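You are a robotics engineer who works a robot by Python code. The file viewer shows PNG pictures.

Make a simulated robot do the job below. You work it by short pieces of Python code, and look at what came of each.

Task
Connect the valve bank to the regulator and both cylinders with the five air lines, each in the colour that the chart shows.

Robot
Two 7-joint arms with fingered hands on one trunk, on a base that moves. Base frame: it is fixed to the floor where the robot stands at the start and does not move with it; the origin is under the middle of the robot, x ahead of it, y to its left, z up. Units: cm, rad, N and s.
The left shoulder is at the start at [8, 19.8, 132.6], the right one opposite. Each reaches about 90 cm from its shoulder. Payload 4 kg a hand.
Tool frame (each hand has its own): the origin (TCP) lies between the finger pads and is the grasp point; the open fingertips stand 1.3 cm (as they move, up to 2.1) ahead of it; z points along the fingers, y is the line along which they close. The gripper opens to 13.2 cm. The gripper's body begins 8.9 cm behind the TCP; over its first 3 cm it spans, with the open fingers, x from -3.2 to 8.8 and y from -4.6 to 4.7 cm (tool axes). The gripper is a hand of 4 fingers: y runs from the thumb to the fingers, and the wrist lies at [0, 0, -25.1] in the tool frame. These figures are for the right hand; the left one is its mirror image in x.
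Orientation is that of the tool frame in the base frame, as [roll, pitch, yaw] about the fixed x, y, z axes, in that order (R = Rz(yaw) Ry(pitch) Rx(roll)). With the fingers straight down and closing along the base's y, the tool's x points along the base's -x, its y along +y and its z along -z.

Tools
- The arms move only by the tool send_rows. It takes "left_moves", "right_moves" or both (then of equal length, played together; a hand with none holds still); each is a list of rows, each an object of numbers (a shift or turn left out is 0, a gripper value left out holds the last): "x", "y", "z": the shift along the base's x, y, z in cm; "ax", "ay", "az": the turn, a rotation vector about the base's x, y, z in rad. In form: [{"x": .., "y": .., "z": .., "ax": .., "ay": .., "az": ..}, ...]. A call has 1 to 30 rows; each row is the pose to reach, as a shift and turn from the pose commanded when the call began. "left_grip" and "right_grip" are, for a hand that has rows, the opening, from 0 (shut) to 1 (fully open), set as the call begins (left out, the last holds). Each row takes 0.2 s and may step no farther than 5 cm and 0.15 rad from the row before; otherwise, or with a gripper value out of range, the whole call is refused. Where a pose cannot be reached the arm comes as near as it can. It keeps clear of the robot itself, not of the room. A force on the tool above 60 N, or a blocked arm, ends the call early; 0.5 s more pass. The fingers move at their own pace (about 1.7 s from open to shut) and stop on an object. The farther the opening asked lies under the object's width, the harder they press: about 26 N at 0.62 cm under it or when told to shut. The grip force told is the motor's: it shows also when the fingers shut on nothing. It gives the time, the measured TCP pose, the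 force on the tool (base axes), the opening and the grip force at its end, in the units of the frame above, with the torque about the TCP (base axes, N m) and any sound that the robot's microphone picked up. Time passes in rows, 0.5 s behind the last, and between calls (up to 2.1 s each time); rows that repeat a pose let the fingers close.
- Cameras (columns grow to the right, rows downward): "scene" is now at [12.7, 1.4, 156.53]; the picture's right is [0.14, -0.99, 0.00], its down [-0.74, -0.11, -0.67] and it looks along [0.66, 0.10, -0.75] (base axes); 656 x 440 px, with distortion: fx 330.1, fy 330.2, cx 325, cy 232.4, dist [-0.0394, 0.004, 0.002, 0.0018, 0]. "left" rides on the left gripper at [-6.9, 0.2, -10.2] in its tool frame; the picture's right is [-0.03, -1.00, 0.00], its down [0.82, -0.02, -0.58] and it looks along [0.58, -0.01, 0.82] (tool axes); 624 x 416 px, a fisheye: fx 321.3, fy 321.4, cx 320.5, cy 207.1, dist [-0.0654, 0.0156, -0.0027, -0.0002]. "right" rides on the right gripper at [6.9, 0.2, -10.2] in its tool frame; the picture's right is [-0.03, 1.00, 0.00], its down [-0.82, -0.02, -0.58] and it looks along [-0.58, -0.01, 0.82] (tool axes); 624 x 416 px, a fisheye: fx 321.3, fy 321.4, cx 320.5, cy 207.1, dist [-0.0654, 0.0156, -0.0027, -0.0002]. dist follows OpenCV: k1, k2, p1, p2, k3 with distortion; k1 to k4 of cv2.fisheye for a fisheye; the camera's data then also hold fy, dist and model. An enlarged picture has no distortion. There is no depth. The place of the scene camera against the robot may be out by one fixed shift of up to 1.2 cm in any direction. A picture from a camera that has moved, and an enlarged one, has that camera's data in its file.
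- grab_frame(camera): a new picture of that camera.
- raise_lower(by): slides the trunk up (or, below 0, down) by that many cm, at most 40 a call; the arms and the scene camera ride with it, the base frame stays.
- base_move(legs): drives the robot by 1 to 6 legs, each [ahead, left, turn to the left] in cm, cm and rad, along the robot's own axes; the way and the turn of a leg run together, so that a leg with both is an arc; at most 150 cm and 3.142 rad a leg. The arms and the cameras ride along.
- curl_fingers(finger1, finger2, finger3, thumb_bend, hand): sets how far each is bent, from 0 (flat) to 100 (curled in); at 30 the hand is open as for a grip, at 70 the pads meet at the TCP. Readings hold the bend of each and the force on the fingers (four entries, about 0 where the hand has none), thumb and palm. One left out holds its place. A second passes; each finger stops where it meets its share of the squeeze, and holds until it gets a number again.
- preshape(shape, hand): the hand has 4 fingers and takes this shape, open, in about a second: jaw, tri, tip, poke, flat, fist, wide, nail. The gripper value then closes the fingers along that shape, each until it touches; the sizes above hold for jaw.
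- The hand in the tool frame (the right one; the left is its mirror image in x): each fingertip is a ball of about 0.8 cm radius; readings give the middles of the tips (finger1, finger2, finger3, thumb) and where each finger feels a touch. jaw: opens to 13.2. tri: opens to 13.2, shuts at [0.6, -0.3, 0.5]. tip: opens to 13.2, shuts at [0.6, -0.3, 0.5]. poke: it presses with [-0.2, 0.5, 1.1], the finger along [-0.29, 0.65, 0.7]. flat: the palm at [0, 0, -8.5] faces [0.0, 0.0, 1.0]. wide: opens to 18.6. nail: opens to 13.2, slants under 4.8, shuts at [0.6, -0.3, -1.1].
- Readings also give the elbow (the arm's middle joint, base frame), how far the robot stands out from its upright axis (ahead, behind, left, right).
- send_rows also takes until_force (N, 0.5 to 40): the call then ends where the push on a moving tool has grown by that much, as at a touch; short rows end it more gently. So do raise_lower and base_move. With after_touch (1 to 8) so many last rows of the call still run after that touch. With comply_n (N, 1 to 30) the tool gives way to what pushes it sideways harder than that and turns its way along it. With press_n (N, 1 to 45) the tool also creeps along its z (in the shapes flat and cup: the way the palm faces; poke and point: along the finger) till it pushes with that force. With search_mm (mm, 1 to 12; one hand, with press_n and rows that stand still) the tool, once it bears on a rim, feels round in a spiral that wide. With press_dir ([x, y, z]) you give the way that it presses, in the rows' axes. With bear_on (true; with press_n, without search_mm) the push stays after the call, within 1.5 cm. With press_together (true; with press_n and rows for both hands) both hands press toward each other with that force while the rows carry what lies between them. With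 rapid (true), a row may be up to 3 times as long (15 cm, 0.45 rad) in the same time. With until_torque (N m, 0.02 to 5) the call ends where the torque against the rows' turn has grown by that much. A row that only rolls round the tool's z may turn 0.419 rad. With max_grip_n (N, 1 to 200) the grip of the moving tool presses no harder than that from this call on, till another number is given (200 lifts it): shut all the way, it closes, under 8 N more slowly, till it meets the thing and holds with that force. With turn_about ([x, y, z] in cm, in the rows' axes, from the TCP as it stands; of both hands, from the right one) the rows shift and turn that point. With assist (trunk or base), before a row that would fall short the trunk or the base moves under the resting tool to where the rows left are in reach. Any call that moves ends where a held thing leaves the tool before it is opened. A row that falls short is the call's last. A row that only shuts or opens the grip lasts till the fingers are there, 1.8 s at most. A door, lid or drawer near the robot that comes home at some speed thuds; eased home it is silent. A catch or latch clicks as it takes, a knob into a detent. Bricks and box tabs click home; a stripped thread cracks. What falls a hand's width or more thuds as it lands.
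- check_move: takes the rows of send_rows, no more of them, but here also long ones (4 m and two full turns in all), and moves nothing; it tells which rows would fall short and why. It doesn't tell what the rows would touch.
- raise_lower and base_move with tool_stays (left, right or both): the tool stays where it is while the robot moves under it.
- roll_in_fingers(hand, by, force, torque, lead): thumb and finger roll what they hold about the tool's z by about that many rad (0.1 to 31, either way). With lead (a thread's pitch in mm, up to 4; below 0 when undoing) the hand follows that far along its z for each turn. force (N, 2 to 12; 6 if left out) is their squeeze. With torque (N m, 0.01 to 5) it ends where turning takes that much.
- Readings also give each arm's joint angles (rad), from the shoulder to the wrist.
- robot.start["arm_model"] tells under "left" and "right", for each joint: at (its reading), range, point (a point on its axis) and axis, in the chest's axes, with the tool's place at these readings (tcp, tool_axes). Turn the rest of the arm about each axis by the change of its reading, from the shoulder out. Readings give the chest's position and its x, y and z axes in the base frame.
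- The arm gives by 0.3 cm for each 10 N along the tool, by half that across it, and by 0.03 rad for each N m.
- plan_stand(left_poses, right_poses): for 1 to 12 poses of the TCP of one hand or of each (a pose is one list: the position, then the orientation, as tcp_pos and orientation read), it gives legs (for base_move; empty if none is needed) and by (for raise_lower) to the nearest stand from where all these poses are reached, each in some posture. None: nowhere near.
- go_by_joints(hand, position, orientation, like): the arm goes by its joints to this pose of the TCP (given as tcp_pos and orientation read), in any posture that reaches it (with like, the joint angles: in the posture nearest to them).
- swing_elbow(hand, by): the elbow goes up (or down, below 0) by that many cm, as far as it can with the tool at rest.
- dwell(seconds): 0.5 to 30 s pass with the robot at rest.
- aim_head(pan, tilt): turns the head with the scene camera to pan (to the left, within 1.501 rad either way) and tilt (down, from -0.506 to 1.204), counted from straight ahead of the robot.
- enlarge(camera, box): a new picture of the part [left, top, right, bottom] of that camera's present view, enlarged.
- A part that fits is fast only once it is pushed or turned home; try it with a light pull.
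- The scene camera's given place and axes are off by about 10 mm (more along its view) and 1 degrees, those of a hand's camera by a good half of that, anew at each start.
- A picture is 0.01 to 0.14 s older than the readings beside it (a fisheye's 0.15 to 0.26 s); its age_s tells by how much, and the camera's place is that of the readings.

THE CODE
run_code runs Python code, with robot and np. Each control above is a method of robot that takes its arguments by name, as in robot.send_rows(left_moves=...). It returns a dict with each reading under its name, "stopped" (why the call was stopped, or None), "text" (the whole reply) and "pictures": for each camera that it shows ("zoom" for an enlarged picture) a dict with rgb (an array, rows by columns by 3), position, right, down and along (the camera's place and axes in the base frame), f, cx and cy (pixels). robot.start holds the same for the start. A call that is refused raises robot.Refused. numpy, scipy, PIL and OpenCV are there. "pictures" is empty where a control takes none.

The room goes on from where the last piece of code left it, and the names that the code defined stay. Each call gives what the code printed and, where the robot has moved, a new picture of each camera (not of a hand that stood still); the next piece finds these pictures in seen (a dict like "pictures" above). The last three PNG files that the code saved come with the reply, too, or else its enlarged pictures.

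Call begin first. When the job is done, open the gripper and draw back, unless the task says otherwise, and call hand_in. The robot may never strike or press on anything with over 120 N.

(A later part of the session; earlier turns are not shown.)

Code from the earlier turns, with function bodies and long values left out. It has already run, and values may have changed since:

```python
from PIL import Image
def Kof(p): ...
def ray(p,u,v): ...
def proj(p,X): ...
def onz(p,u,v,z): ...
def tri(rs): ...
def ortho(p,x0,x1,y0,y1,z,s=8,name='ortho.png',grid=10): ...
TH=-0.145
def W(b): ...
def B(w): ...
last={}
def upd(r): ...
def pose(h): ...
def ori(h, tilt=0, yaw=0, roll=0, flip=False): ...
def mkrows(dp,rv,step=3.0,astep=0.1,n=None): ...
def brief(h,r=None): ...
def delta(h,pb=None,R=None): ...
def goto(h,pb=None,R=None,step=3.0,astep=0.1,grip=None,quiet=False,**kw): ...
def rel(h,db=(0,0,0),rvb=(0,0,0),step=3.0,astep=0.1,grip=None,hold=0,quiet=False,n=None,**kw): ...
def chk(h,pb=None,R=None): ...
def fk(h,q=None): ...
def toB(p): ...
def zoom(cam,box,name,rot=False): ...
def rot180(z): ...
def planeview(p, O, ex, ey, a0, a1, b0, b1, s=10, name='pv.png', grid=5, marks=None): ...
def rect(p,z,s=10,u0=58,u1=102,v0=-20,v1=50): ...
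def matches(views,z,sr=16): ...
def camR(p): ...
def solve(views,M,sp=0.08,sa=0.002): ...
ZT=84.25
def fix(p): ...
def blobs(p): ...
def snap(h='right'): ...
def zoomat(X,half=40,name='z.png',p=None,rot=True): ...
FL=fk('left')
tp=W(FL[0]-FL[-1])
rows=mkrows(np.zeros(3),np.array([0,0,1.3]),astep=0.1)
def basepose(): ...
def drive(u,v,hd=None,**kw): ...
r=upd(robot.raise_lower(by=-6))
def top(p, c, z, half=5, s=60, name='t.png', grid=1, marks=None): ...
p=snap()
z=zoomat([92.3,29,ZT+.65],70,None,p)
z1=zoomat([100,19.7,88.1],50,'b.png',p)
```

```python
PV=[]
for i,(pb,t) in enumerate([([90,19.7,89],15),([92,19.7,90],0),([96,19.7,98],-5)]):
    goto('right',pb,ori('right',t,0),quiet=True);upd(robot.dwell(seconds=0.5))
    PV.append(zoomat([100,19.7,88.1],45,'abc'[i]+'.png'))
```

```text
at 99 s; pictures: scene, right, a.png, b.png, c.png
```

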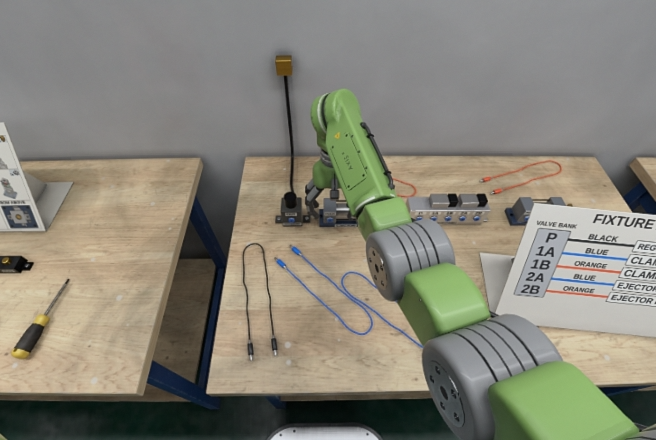

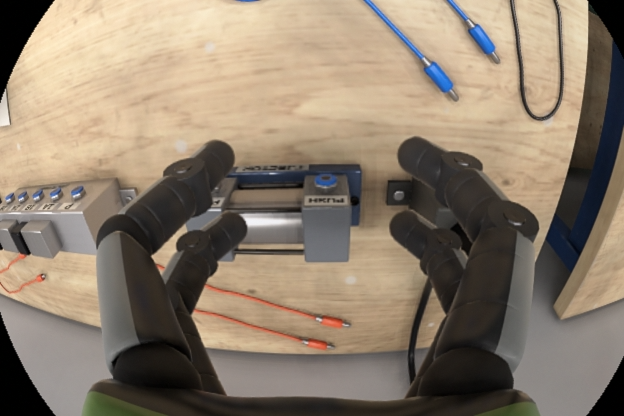

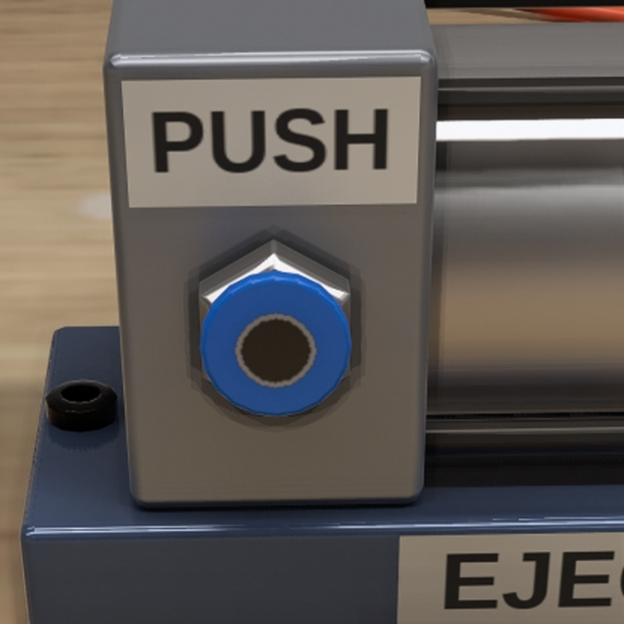

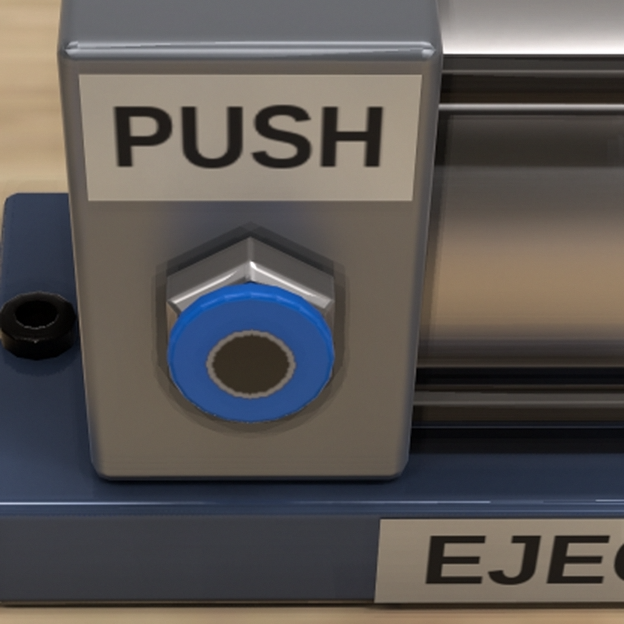

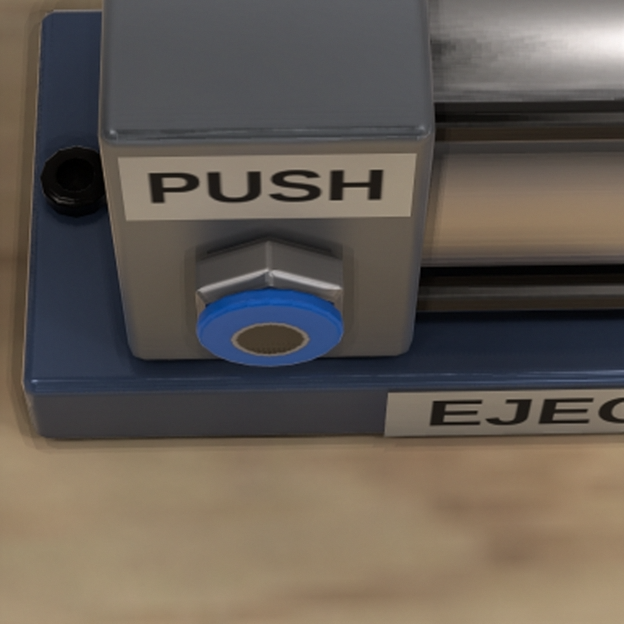

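```python
print(tri([ray(PV[0],276,350),ray(PV[1],251,364),ray(PV[2],270,339)]))
def dirv(a): return np.array([np.cos(np.radians(a)),np.sin(np.radians(a)),0])
def tcpfor(c,a,z,back=0.1): 
    t=np.array([c[0],c[1],0.])-(1.8+back)*dirv(a);t[2]=z;return t
goto('right',[90,24,96],ori('right',0,30),grip=0.25,quiet=True)
goto('right',tcpfor([92,29.1],42,88),ori('right',0,42))
upd(robot.dwell(seconds=0.5))
p=snap();print(p['tcp'],last['right_fingertips'])
def zoomtool(Xt,half,name=None,p=None):
    if p is None:p=snap()
    return zoomat(p['tcp']+p['Rt']@np.array(Xt,float),half,name,p)
def toolview(z,zt,name,x0=-6,x1=4,yh=4,s=70):
    # plane z_tool=zt ; image up = -x tool, image right = -y tool
    Rt=z['Rt'];return planeview(z,z['tcp']+Rt[:,2]*zt,-Rt[:,1],-Rt[:,0],-yh,yh,-x1,-x0,s=s,name=name,grid=1)
z=zoomtool([-0.5,0,3],110,None,p)
toolview(z,z['tcp'][2]-(ZT+0.6),'a.png')
```

```text
(array([99.66, 20.13, 87.95]), [0.07561891310479797, 0.09340943076840467, 0.023686857761453444])
right B [90.52 27.76 87.9 ] z_t [ 0.    0.01 -1.  ] F [ 0.13  0.52 -0.5 ] w 3.21 gf 0.0 elb [ 62.94  13.49 115.48] stop None
   ["right joints allow a turn about the tool's z of: [2.269, -3.84]"]
[90.59 27.85 87.95] [[1.76, 2.38, 0.47], [-1.87, 2.5, 0.5], [-1.73, -2.4, 0.45], [1.78, -2.38, 0.54]]
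at 103 s; pictures: scene, right, a.png
```

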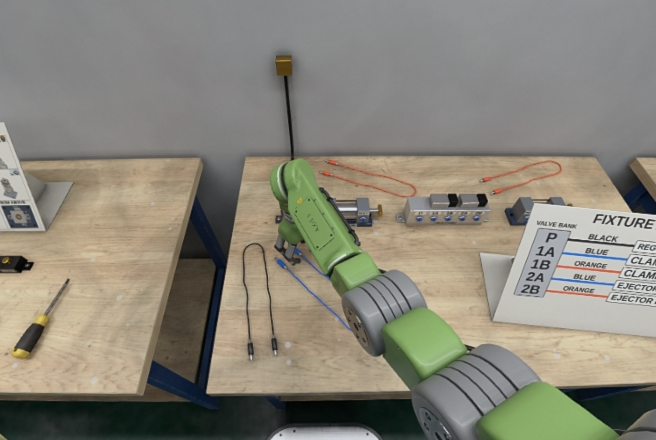

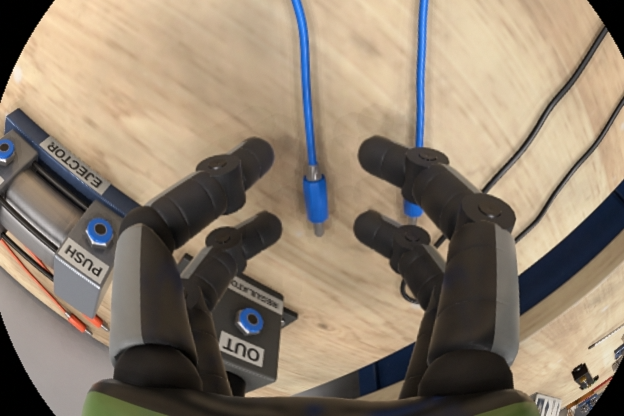

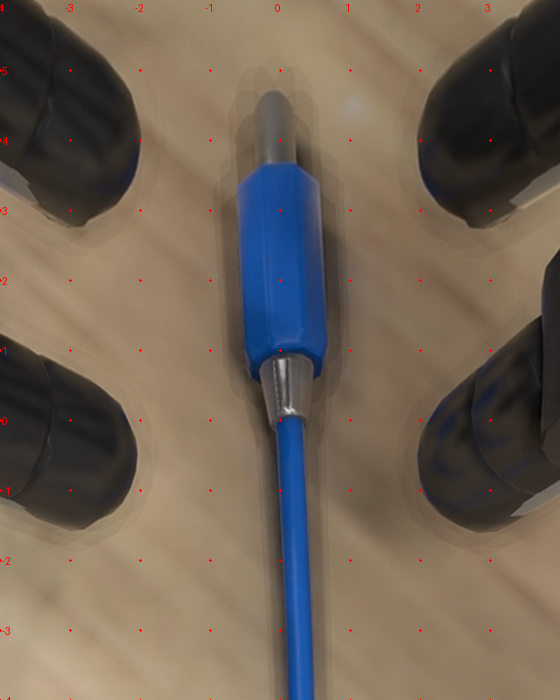

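```python
rel('right',(0,0,-1.5),(0,0,np.radians(2.5)))
r=rel('right',(0,0,-1.6),n=8,until_force=3)
print(last['right_finger forces'],snap()['tcp'])
```

```text
right B [90.59 28.01 86.53] z_t [-0.  0. -1.] F [ 0.73  1.22 -0.1 ] w 3.21 gf 0.1 elb [ 63.12  13.58 115.89] stop None
   ["right joints allow a turn about the tool's z of: [2.269, -3.665]"]
right B [90.68 27.83 85.47] z_t [-0.  0. -1.] F [-0.24 -0.44  0.7 ] w 3.34 gf 0.1 elb [ 63.5   13.87 115.84] stop stopped in row 8 (right hand): the force on the tool changed by as much as was asked; the commanded pose now lies on the row's line, as far along as the tool got
   ["right joints allow a turn about the tool's z of: [2.269, -3.665]", "stopped in row 8 (right hand): the force on the tool changed by as much as was asked; the commanded pose now lies on the row's line, as far along as the tool got"]
[0.0, 0.1, 0.1, 0.0, 0.1, 0.1] [90.69 27.76 85.35]
at 106 s; pictures: scene, right
```

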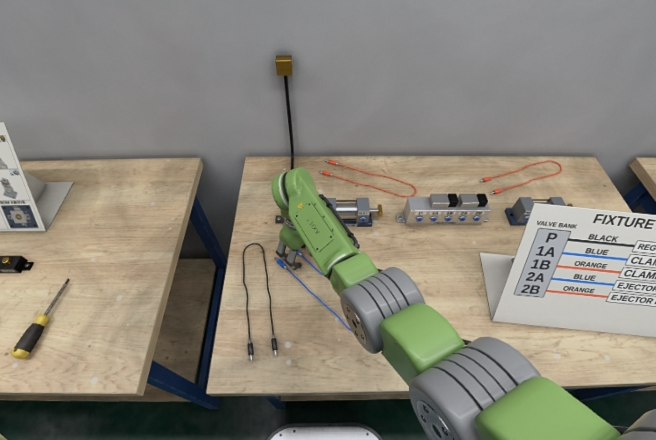

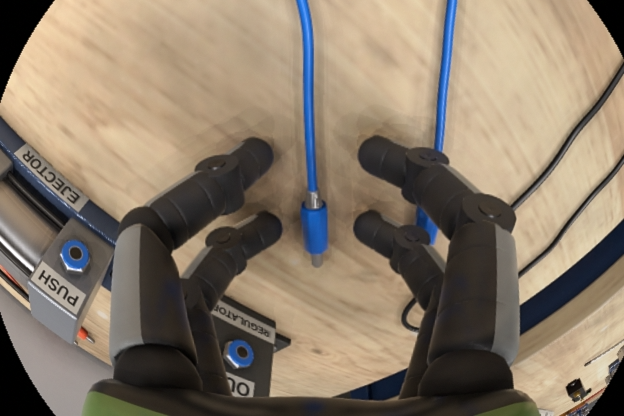

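```python
def fing(): print('ff',last['right_finger forces'],'tips',last['right_fingertips'],'bend',last['right_bend'])
r=rel('right',grip=0,hold=4);fing()
z=zoomtool([-0.5,0,0.6],110);toolview(z,0.65,'a.png')
r=rel('right',(0,0,2.6),step=0.7);fing()
z=zoomtool([-0.5,0,0.6],110);toolview(z,0.65,'b.png')
```

```text
right B [90.65 27.97 85.68] z_t [ 0.    0.01 -1.  ] F [0.17 0.23 5.7 ] w 0.03 gf 23.8 elb [ 63.37  13.55 115.42] stop None
   ["right joints allow a turn about the tool's z of: [2.269, -3.665]"]
ff [0.1, 18.0, 18.7, 0.1, 0.0, 0.1] tips [[1.74, 0.57, 0.61], [-1.83, 0.78, 0.41], [-1.8, -0.77, 0.38], [1.81, -0.15, 0.62]] bend [70.0, 71.0, 70.0, 70.0]
right B [90.66 27.85 87.93] z_t [-0.  0. -1.] F [-0.56 -0.99  0.1 ] w 0.03 gf 25.8 elb [ 63.23  13.57 115.51] stop None
   ["right joints allow a turn about the tool's z of: [2.269, -3.665]"]
ff [0.0, 20.4, 21.0, 0.0, 0.1, 0.0] tips [[1.74, 0.57, 0.61], [-1.83, 0.78, 0.41], [-1.8, -0.77, 0.38], [1.81, -0.15, 0.62]] bend [70.0, 71.0, 70.0, 70.0]
at 110 s; pictures: scene, right, a.png, b.png
```

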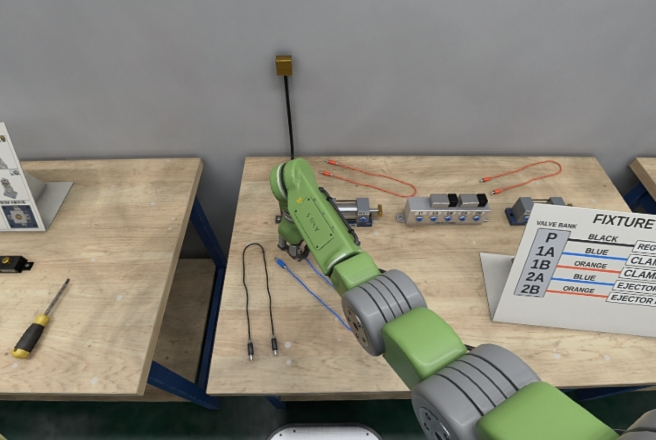

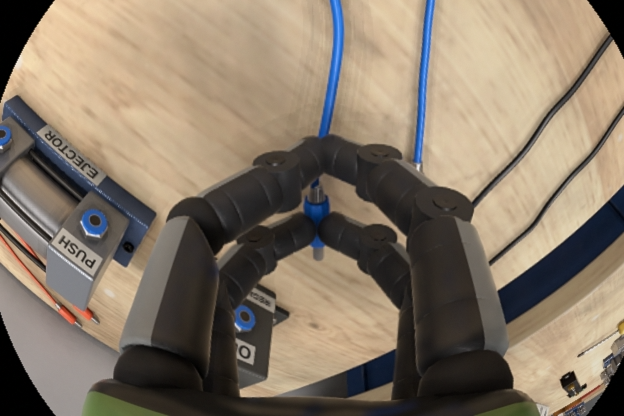

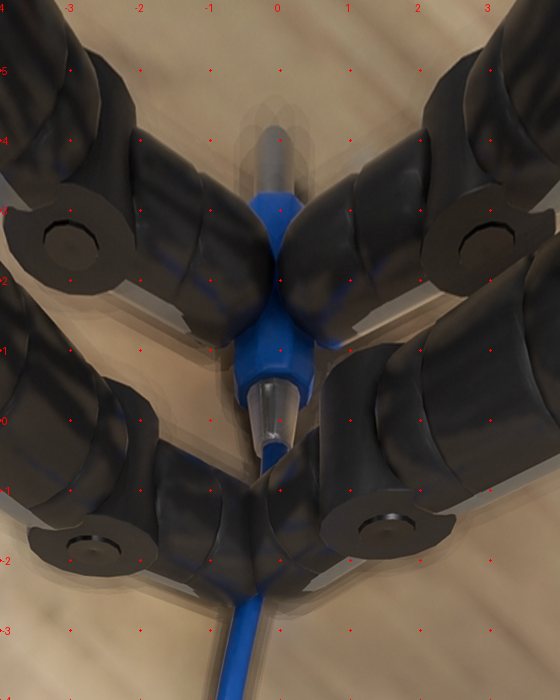

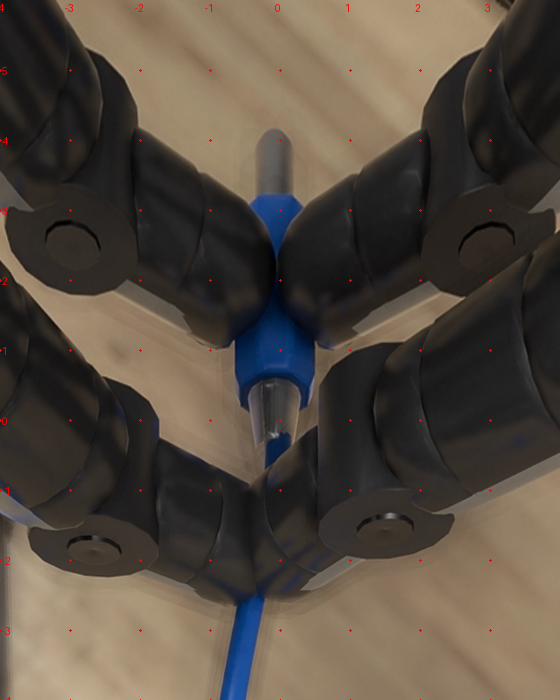

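```python
goto('right',[91,24,90],ori('right',0,0),step=1.5);fing()
z=zoomtool([-0.5,0,0.6],110);toolview(z,1.0,'a.png')
def zoomcam(cam,X,half,name,rot=False):
    p=toB(robot.grab_frame(camera=cam)['pictures'][cam]);u,v=proj(p,np.array(X,float))[0];H,Wd=p['rgb'].shape[:2]
    u=np.clip(u,half,Wd-half);v=np.clip(v,half,H-half)
    z=toB(robot.enlarge(camera=cam,box=[int(u-half),int(v-half),int(u+half),int(v+half)])['pictures']['zoom'])
    if rot:z=rot180(z)
    if name:Image.fromarray(z['rgb']).save(name)
    return z
zs=zoomcam('scene',[93,24,89],40,'b.png')
zl=zoomcam('left',[93,24,89],40,'c.png',True)
```

```text
right B [91.07 24.08 90.05] z_t [ 0.  0. -1.] F [ 0.91  0.03 -1.3 ] w 0.03 gf 25.3 elb [ 62.59  11.58 114.54] stop None
   ["right joints allow a turn about the tool's z of: [1.745, -4.363]"]
ff [0.0, 20.2, 20.9, 0.0, 0.0, 0.1] tips [[1.74, 0.57, 0.61], [-1.83, 0.78, 0.41], [-1.8, -0.77, 0.38], [1.81, -0.15, 0.62]] bend [70.0, 71.0, 70.0, 70.0]
at 112 s; pictures: scene, right, a.png, b.png, c.png
```

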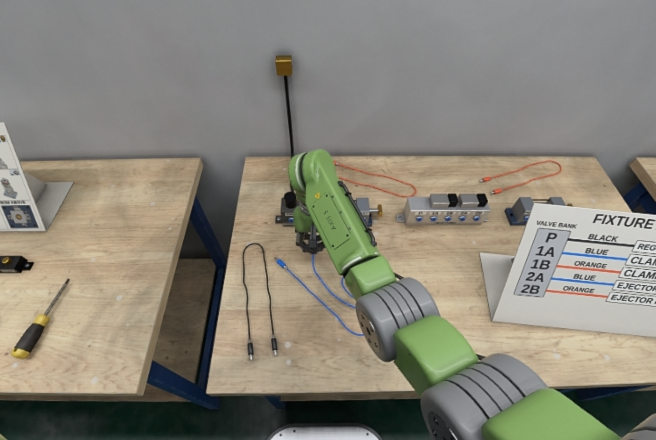

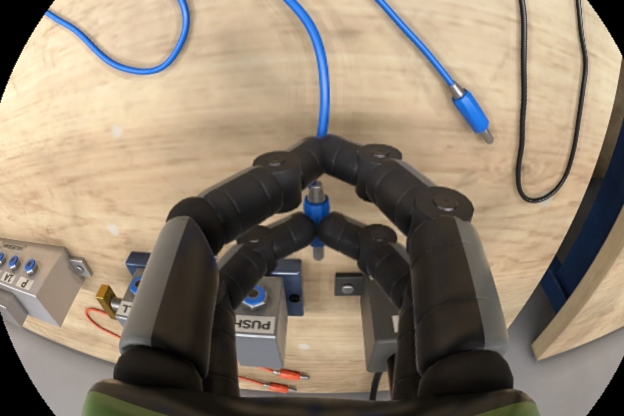

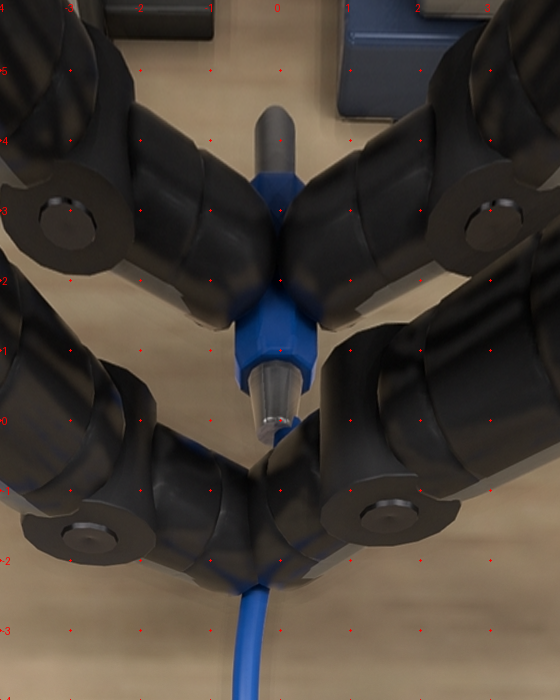

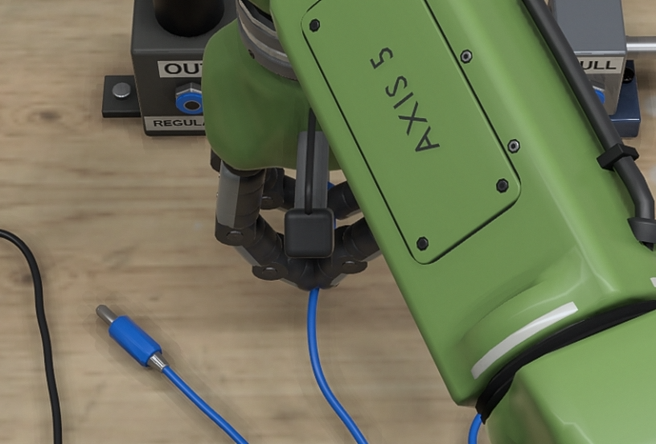

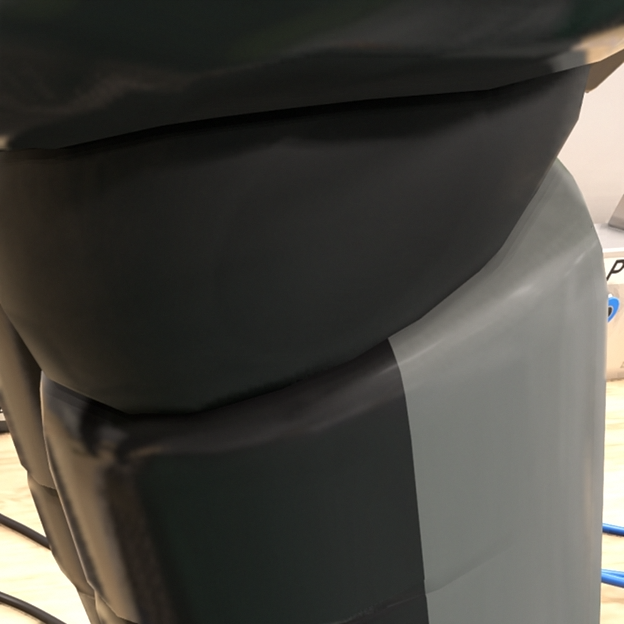

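```python
brief('left')
goto('left',[55,70,104],ori('left',10,-30),astep=0.12)
goto('left',[80,56,102],ori('left',20,-80),astep=0.12)
goto('left',[86,52,96],ori('left',35,-85),astep=0.12)
upd(robot.dwell(seconds=0.5))
zl=zoomcam('left',[93,24,89],55,'b.png',True)
p=snap();print(p['tcp'])
planeview(zl,[0,p['tcp'][1],0],[-1,0,0],[0,0,1],-98,-86,86,94,s=70,name='a.png',grid=1,marks=[p['tcp']+p['Rt']@np.array(t) for t in last['right_fingertips']])
```

```text
left B [45.23 74.79 99.06] z_t [ 0.14 -0.04 -0.99] F [ 0.65 -0.31  0.3 ] w 13.23 gf 0.0 elb [ 41.27  46.23 114.98] stop None
left B [ 53.73  70.73 103.07] z_t [ 0.15 -0.08 -0.99] F [-0.72  0.1  -0.4 ] w 13.23 gf 0.1 elb [ 41.83  44.61 117.79] stop None
   ['left hand out of reach, approached as far as the arm can: row 4 (row 4: joint 3, 6 at its end (1 is at the shoulder); short by 1.8 cm and 0.035 rad)', "left joints allow a turn about the tool's z of: [1.571, -4.363]"]
left B [ 79.78  55.8  102.04] z_t [ 0.06 -0.34 -0.94] F [-1.56  0.99  0.  ] w 13.23 gf 0.1 elb [ 52.52  48.75 118.8 ] stop None
   ["left joints allow a turn about the tool's z of: [1.745, -4.363]"]
left B [86.12 52.   96.1 ] z_t [ 0.05 -0.57 -0.82] F [0.58 0.19 1.  ] w 13.23 gf 0.0 elb [ 57.89  51.13 116.04] stop None
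   ["left joints allow a turn about the tool's z of: [1.745, -4.363]"]
[90.97 24.12 89.96]
at 117 s; pictures: scene, left, b.png, a.png
```

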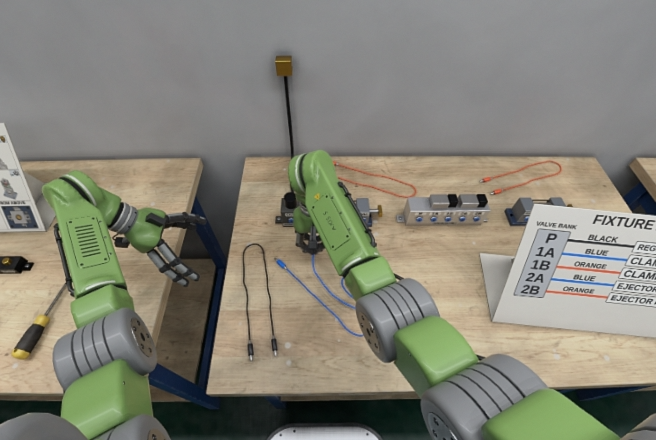

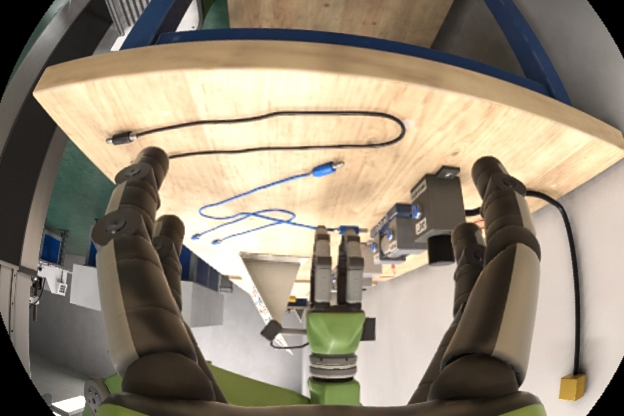

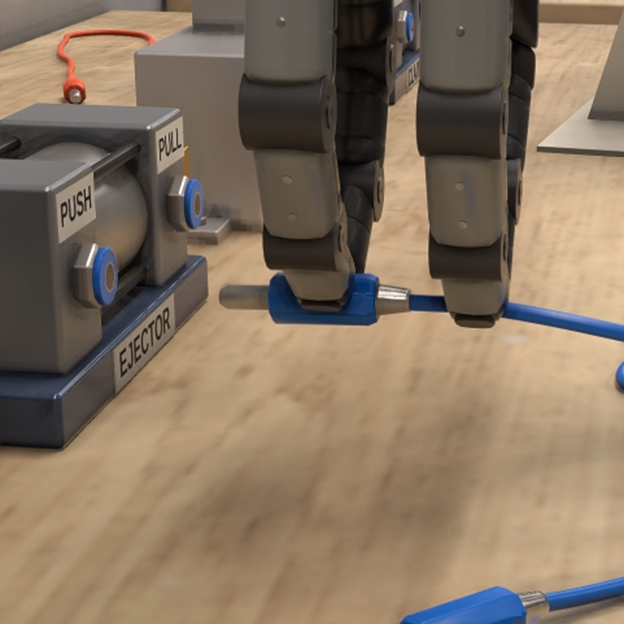

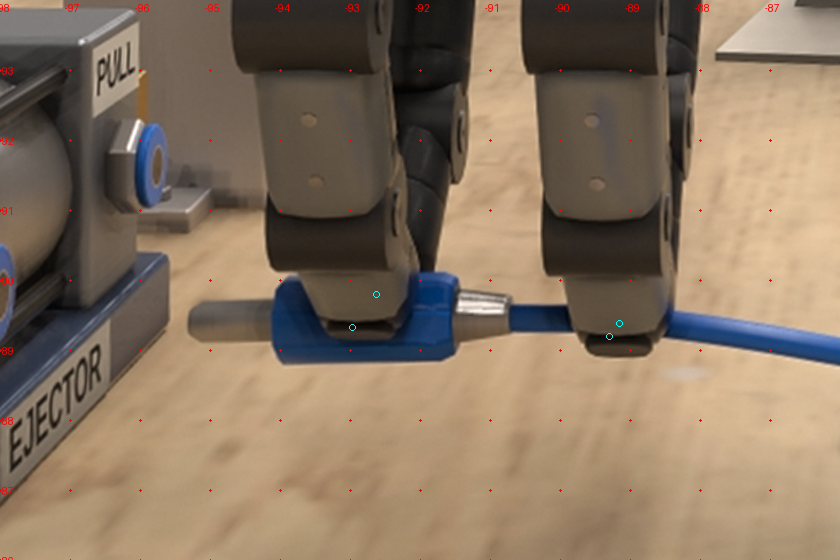

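```python
goto('right',[93.4,20.1,88.9],ori('right',0,0),step=1.5,quiet=True)
goto('right',[94.3,20.1,88.9],ori('right',0,0),step=0.5)
upd(robot.dwell(seconds=0.5))
p=snap();print(p['tcp'])
z=zoomtool([-4,0,0.9],55,'a.png',p)
zl=zoomcam('left',[98,20,88],35,None,True)
planeview(zl,[0,20.1,0],[-1,0,0],[0,0,1],-101.5,-94.5,86,91,s=110,name='b.png',grid=1)
```

```text
right B [94.28 20.05 88.97] z_t [ 0.  0. -1.] F [-0.39 -0.76  0.4 ] w 0.03 gf 26.1 elb [ 64.72  10.24 115.92] stop None
   ["right joints allow a turn about the tool's z of: [1.745, -4.363]"]
[94.06 20.   89.13]
at 120 s; pictures: scene, right, a.png, b.png
```

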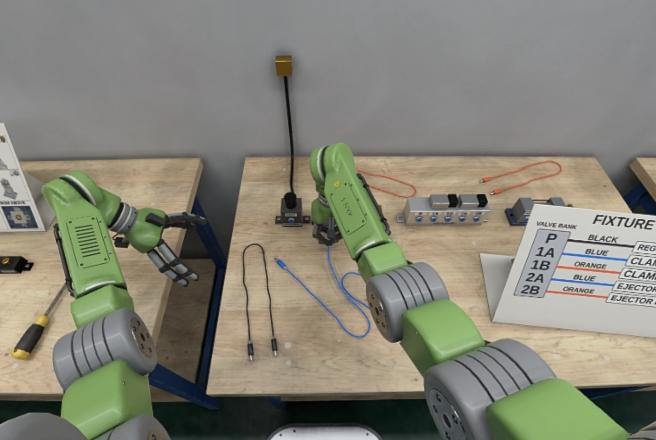

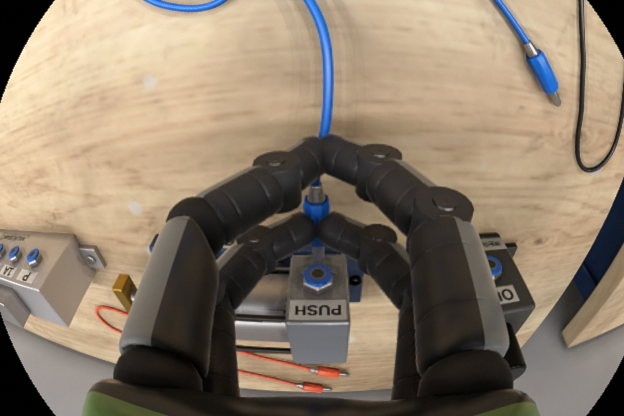

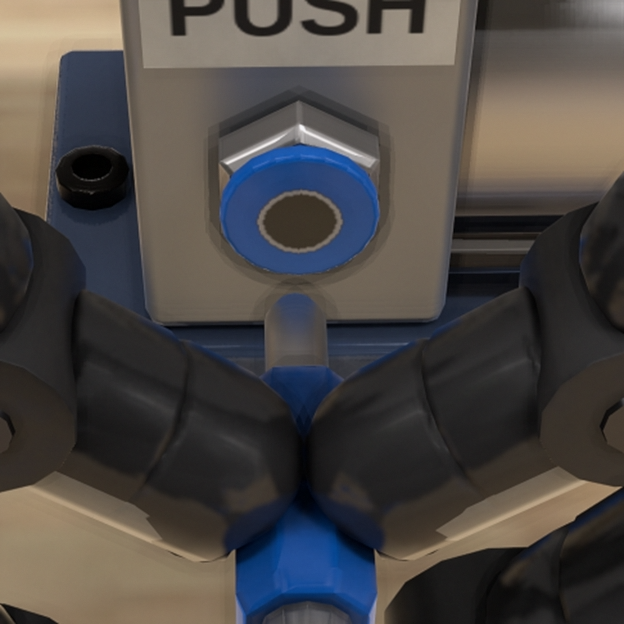

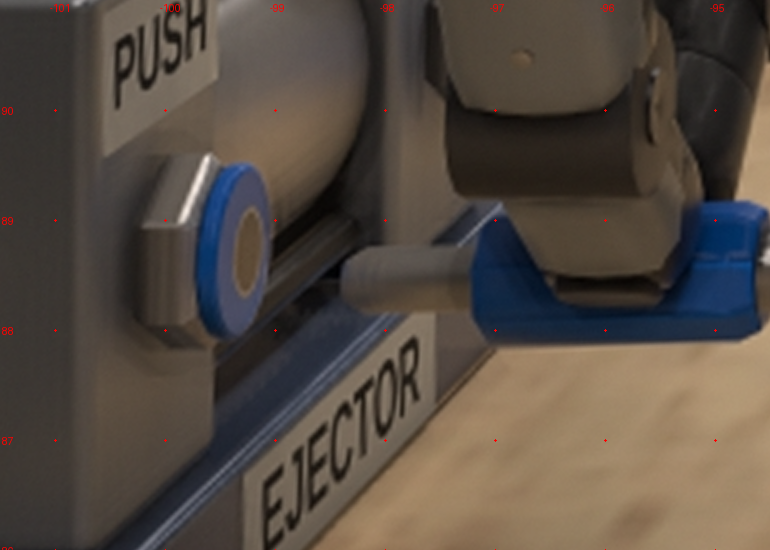

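```python
rel('right',(0.3,-0.04,0.24),hold=2)
p=snap();print(p['tcp'])
zA=zoomtool([-4,0,0.9],55,'a.png',p)
zl=zoomcam('left',[98,20,88],35,None,True)
planeview(zl,[0,20.1,0],[-1,0,0],[0,0,1],-101.5,-94.5,86,91,s=110,name='b.png',grid=1)
```

```text
right B [94.48 20.1  89.31] z_t [ 0.  0. -1.] F [ 0.2  -0.68 -0.2 ] w 0.03 gf 25.9 elb [ 65.3   10.15 115.87] stop None
   ["right joints allow a turn about the tool's z of: [1.745, -4.363]"]
[94.35 20.06 89.16]
at 121 s; pictures: scene, right, a.png, b.png
```

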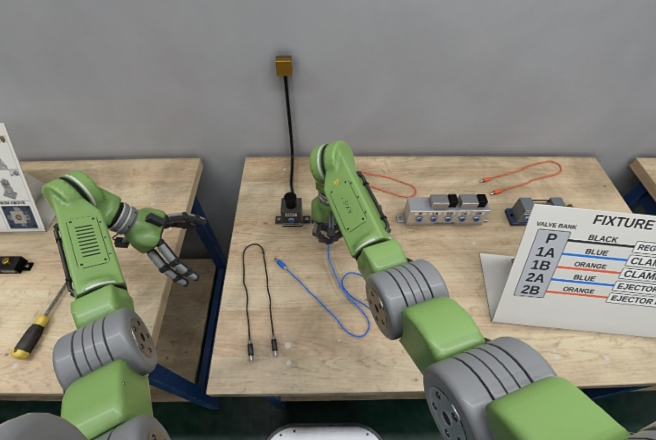

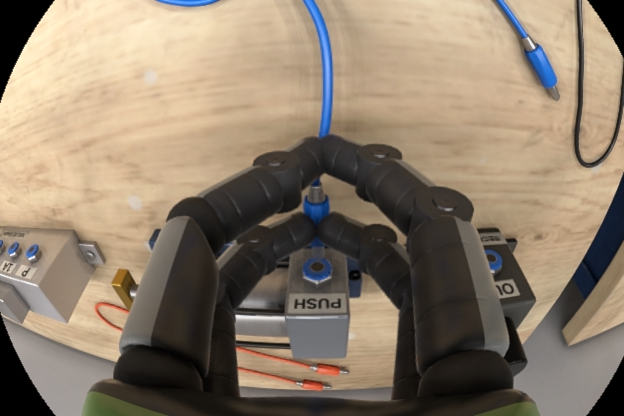

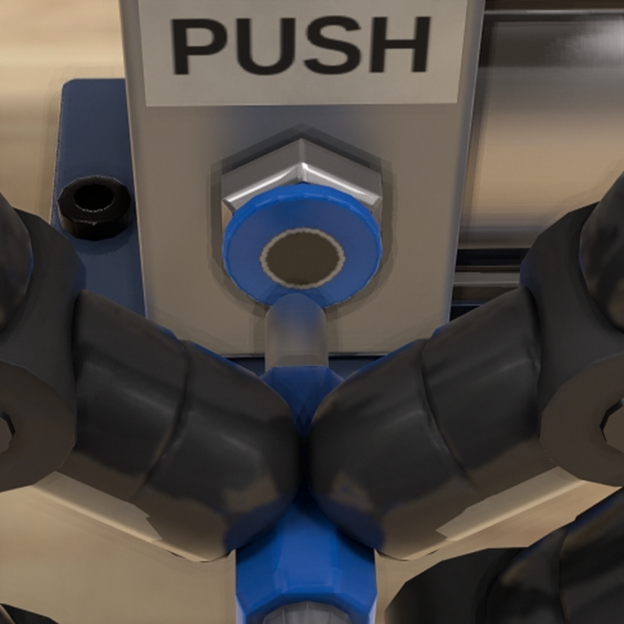

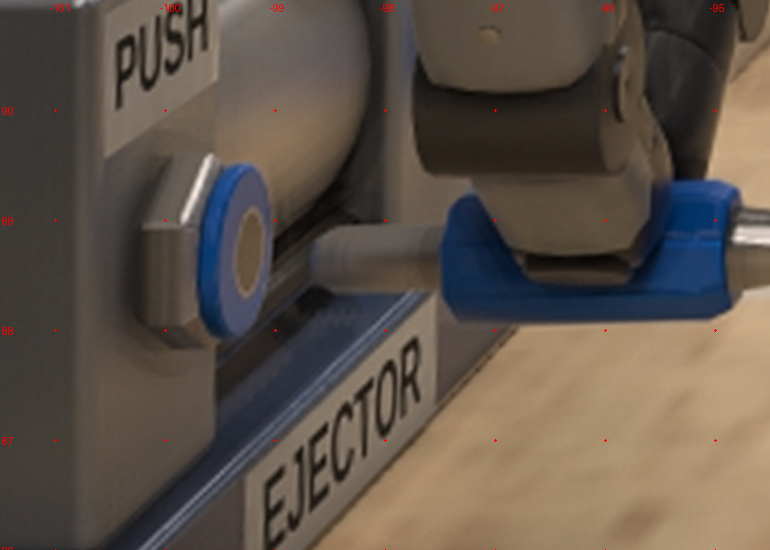

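```python
def sound(r): return [l for l in r['text'].split('\n') if 'sound' in l.lower() or 'click' in l.lower()]
rel('right',(0.4,-0.05,0.05),hold=2)
for i in range(7):
    r=rel('right',(0.25,0,0),hold=3,quiet=True)
    F=B(last['right_wrist_force']);print(i,B(last['right_tcp_pos']),F,sound(r))
    if F[0]<-14: break
z=zoomtool([-4,0,0.9],55,'a.png')
zl=zoomcam('left',[98,20,88],35,None,True)
planeview(zl,[0,20.1,0],[-1,0,0],[0,0,1],-101.5,-94.5,86,91,s=110,name='b.png',grid=1)
```

```text
right B [94.84 19.9  89.38] z_t [ 0.  0. -1.] F [ 0.27 -0.47  0.4 ] w 0.03 gf 26.2 elb [ 65.31  10.26 116.27] stop None
   ["right joints allow a turn about the tool's z of: [1.745, -4.363]"]
0 [95.01 19.87 89.4 ] [ 0.   -0.71  0.3 ] []
1 [95.31 19.9  89.45] [-1.25  0.22  0.5 ] []
2 [95.57 19.92 89.32] [-3.37  0.22  0.9 ] []
3 [95.77 20.01 89.43] [-5.05 -0.03  0.6 ] []
4 [95.93 20.04 89.37] [-7.48  0.73  2.  ] []
5 [95.95 20.06 89.45] [-10.55  -0.43   2.9 ] []
6 [96.19 19.9  89.12] [-13.38  -0.44   3.8 ] []
at 129 s; pictures: scene, right, a.png, b.png
```

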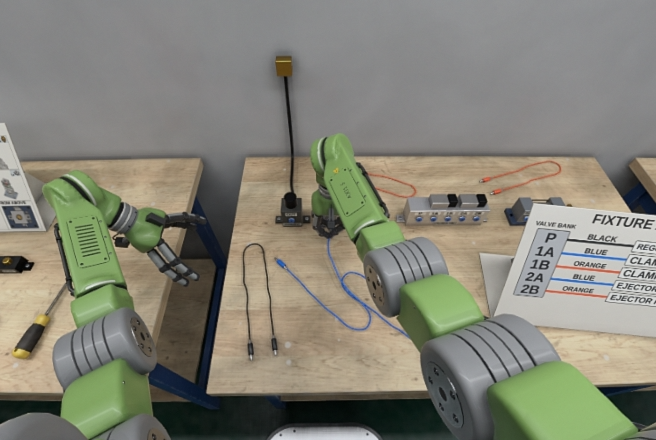

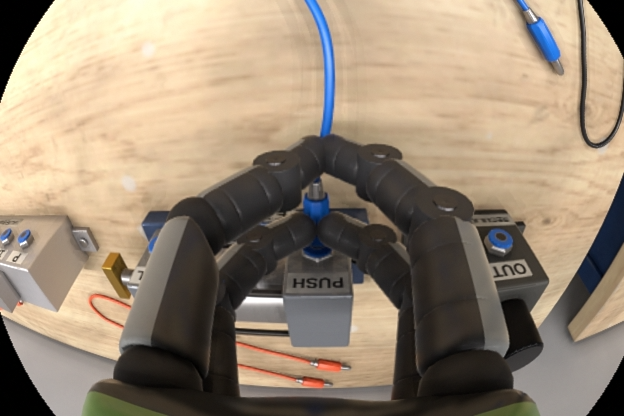

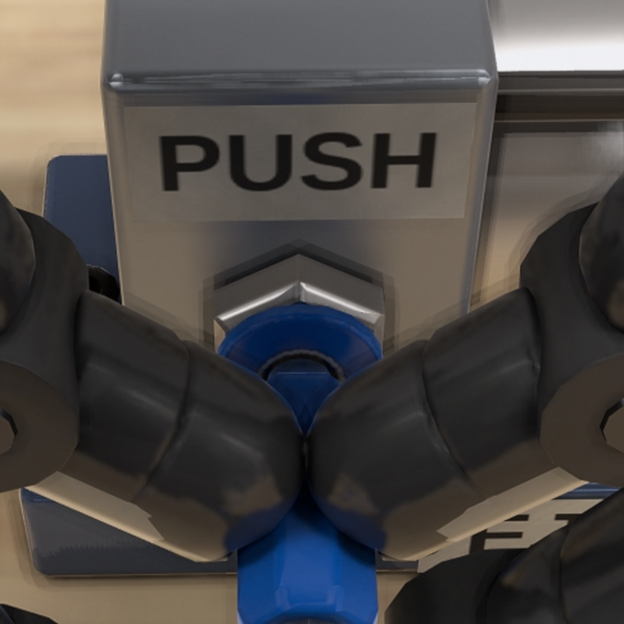

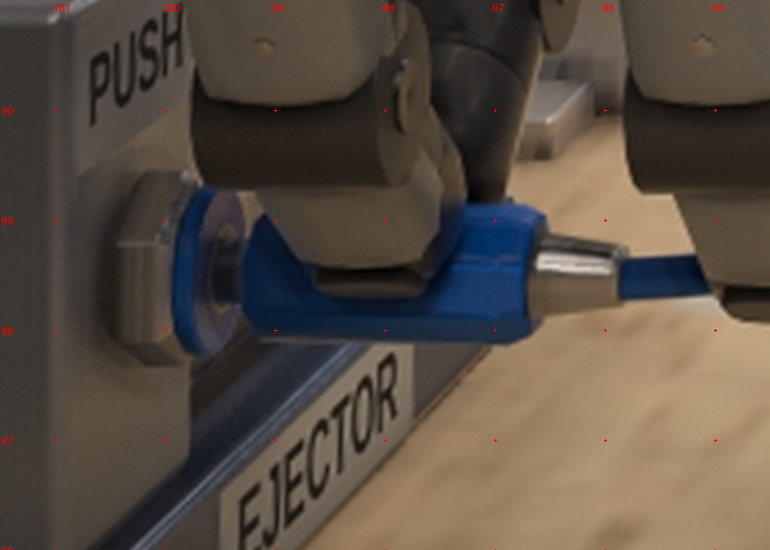

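```python
for i in range(6):
    r=rel('right',(0.2,0,0),hold=3,quiet=True)
    F=B(last['right_wrist_force']);print(i,B(last['right_tcp_pos']),F,sound(r),last['right_finger forces'])
    if F[0]<-22: break
print(r['text'])
z=zoomtool([-4,0,0.9],55,'a.png')
zl=zoomcam('left',[98,20,88],35,None,True)
planeview(zl,[0,20.1,0],[-1,0,0],[0,0,1],-101.5,-94.5,86,91,s=110,name='b.png',grid=1)
```

```text
0 [96.33 20.03 89.41] [-9.39 -0.06  0.4 ] [] [0.1, 20.8, 21.7, 0.0, 0.1, 0.0]
1 [96.5  20.06 89.25] [-13.22  -0.11   2.2 ] [] [0.0, 21.0, 21.8, 0.1, 0.0, 0.1]
2 [96.53 20.08 89.23] [-17.82  -1.19   5.2 ] [] [0.0, 21.5, 23.2, 0.0, 0.0, 0.0]
3 [96.55 20.07 89.23] [-20.05  -0.4    5.2 ] [] [0.1, 21.9, 22.7, 0.1, 0.0, 0.1]
4 [96.66 20.03 89.24] [-23.94  -1.47   6.6 ] [] [0.0, 21.6, 24.4, 0.0, 0.0, 0.0]
time_s: 133.0
left_tcp_pos: [92.36, 39.04, 96.18]
left_orientation: [-3.135, -0.615, -1.629]
left_wrist_force: [-0.3, 0.7, -1.5]
left_mean force: [-0.15, 0.07, 0.09]
left_torque: [-0.01, 0.0, -0.02]
left_gripper_width: 13.23
left_gripper_force: 0.1
left_shape: jaw
left_bend: [30.0, 30.0, 30.0, 30.0]
left_finger forces: [0.1, 0.0, 0.0, 0.0, 0.0, 0.0]
left_fingertips: [[-1.84, 7.48, 0.48], [1.82, 7.41, 0.49], [1.8, -7.44, 0.49], [-1.87, -7.45, 0.52]]
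left_joint angles: [0.52, 0.164, 0.883, 0.674, 2.745, 2.51, -1.262]
left_elbow: [64.44, 42.32, 115.93]
right_tcp_pos: [98.54, 5.85, 89.24]
right_orientation: [-3.141, -0.018, 2.991]
right_wrist_force: [-23.9, 2.0, 6.6]
right_mean force: [-22.86, 2.07, 6.59]
right_torque: [-0.01, 0.16, -0.04]
right_gripper_width: 0.03
right_gripper_force: 26.3
right_shape: jaw
right_bend: [70.0, 71.0, 70.0, 70.0]
right_finger forces: [0.0, 21.6, 24.4, 0.0, 0.0, 0.0]
right_fingertips: [[1.74, 0.57, 0.61], [-1.72, 0.69, 0.39], [-1.8, -0.77, 0.38], [1.82, -0.11, 0.45]]
right_touch: [-, [-1.92, 0.49, 1.24], [-1.83, -0.62, 1.18], -]
right_joint angles: [-0.309, 0.897, 0.049, 0.552, 2.571, 1.834, 1.304]
right_elbow: [69.13, 1.1, 120.24]
right joints allow a turn about the tool's z of: [1.571, -4.363]
trunk travel left (down, up): [-78.3, 5.7]
robot x, y, heading: [35.82, 17.14, -0.151]
stands out: [69.2, 27.5, 50.8, 28.2]
chest position: [35.71, 17.05, 137.52]
chest axes: [[0.989, -0.148, 0.0016], [0.148, 0.989, -0.001], [-0.0014, 0.0012, 1.0]]
head pan, tilt: [-0.002, 0.948]
at 133 s; pictures: scene, right, a.png, b.png
```

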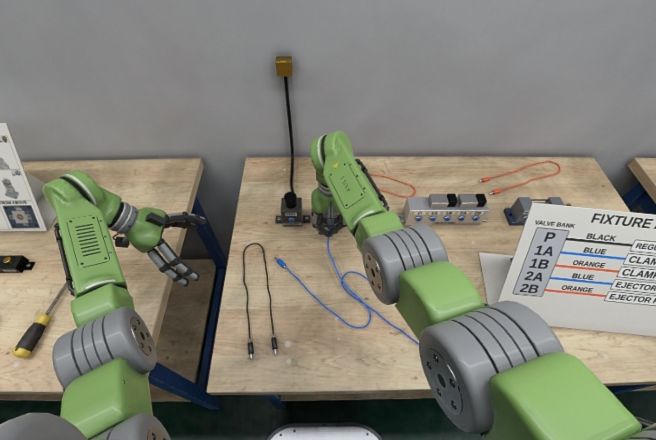

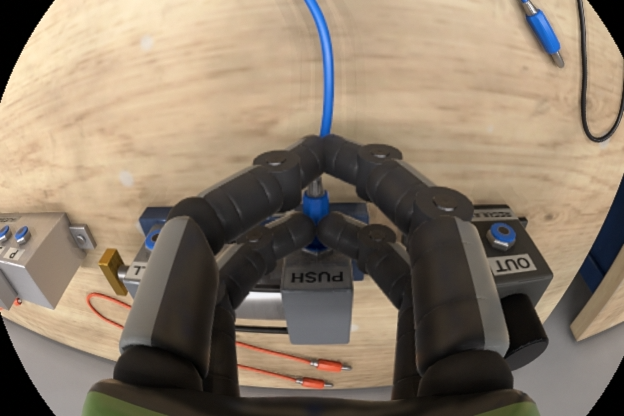

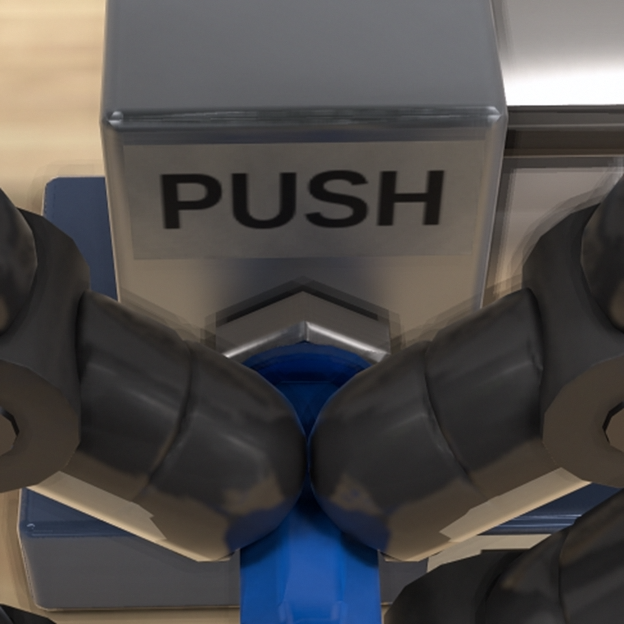

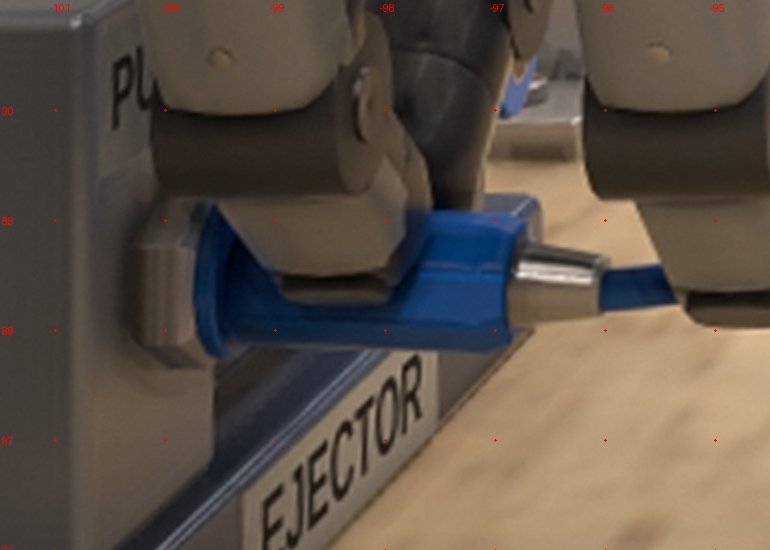

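```python
rel('right',(-0.8,0,0),hold=3,n=4)
for i in range(5):
    r=rel('right',(-0.15,0,0),hold=3,quiet=True)
    F=B(last['right_mean force']);print(i,B(last['right_tcp_pos']),F,sound(r))
    if F[0]>3.5: break
z=zoomtool([-4,0,0.9],55,'a.png')
zl=zoomcam('left',[98,20,88],35,None,True)
planeview(zl,[0,20.1,0],[-1,0,0],[0,0,1],-101.5,-94.5,86,91,s=110,name='b.png',grid=1)
```

```text
right B [96.63 20.   89.26] z_t [-0.01 -0.   -1.  ] F [-7.51  0.22  0.8 ] w 0.03 gf 26.2 elb [ 67.86  10.87 119.11] stop None
   ["right joints allow a turn about the tool's z of: [1.745, -4.363]"]
0 [96.63 19.99 89.28] [-3.8   0.23 -0.82] []
1 [96.54 20.09 89.34] [-2.41  0.15 -1.6 ] []
2 [96.5  20.05 89.39] [ 1.97  0.92 -1.84] []
3 [96.52 19.93 89.28] [ 5.12  1.34 -1.12] []
at 138 s; pictures: scene, left, a.png, b.png
```

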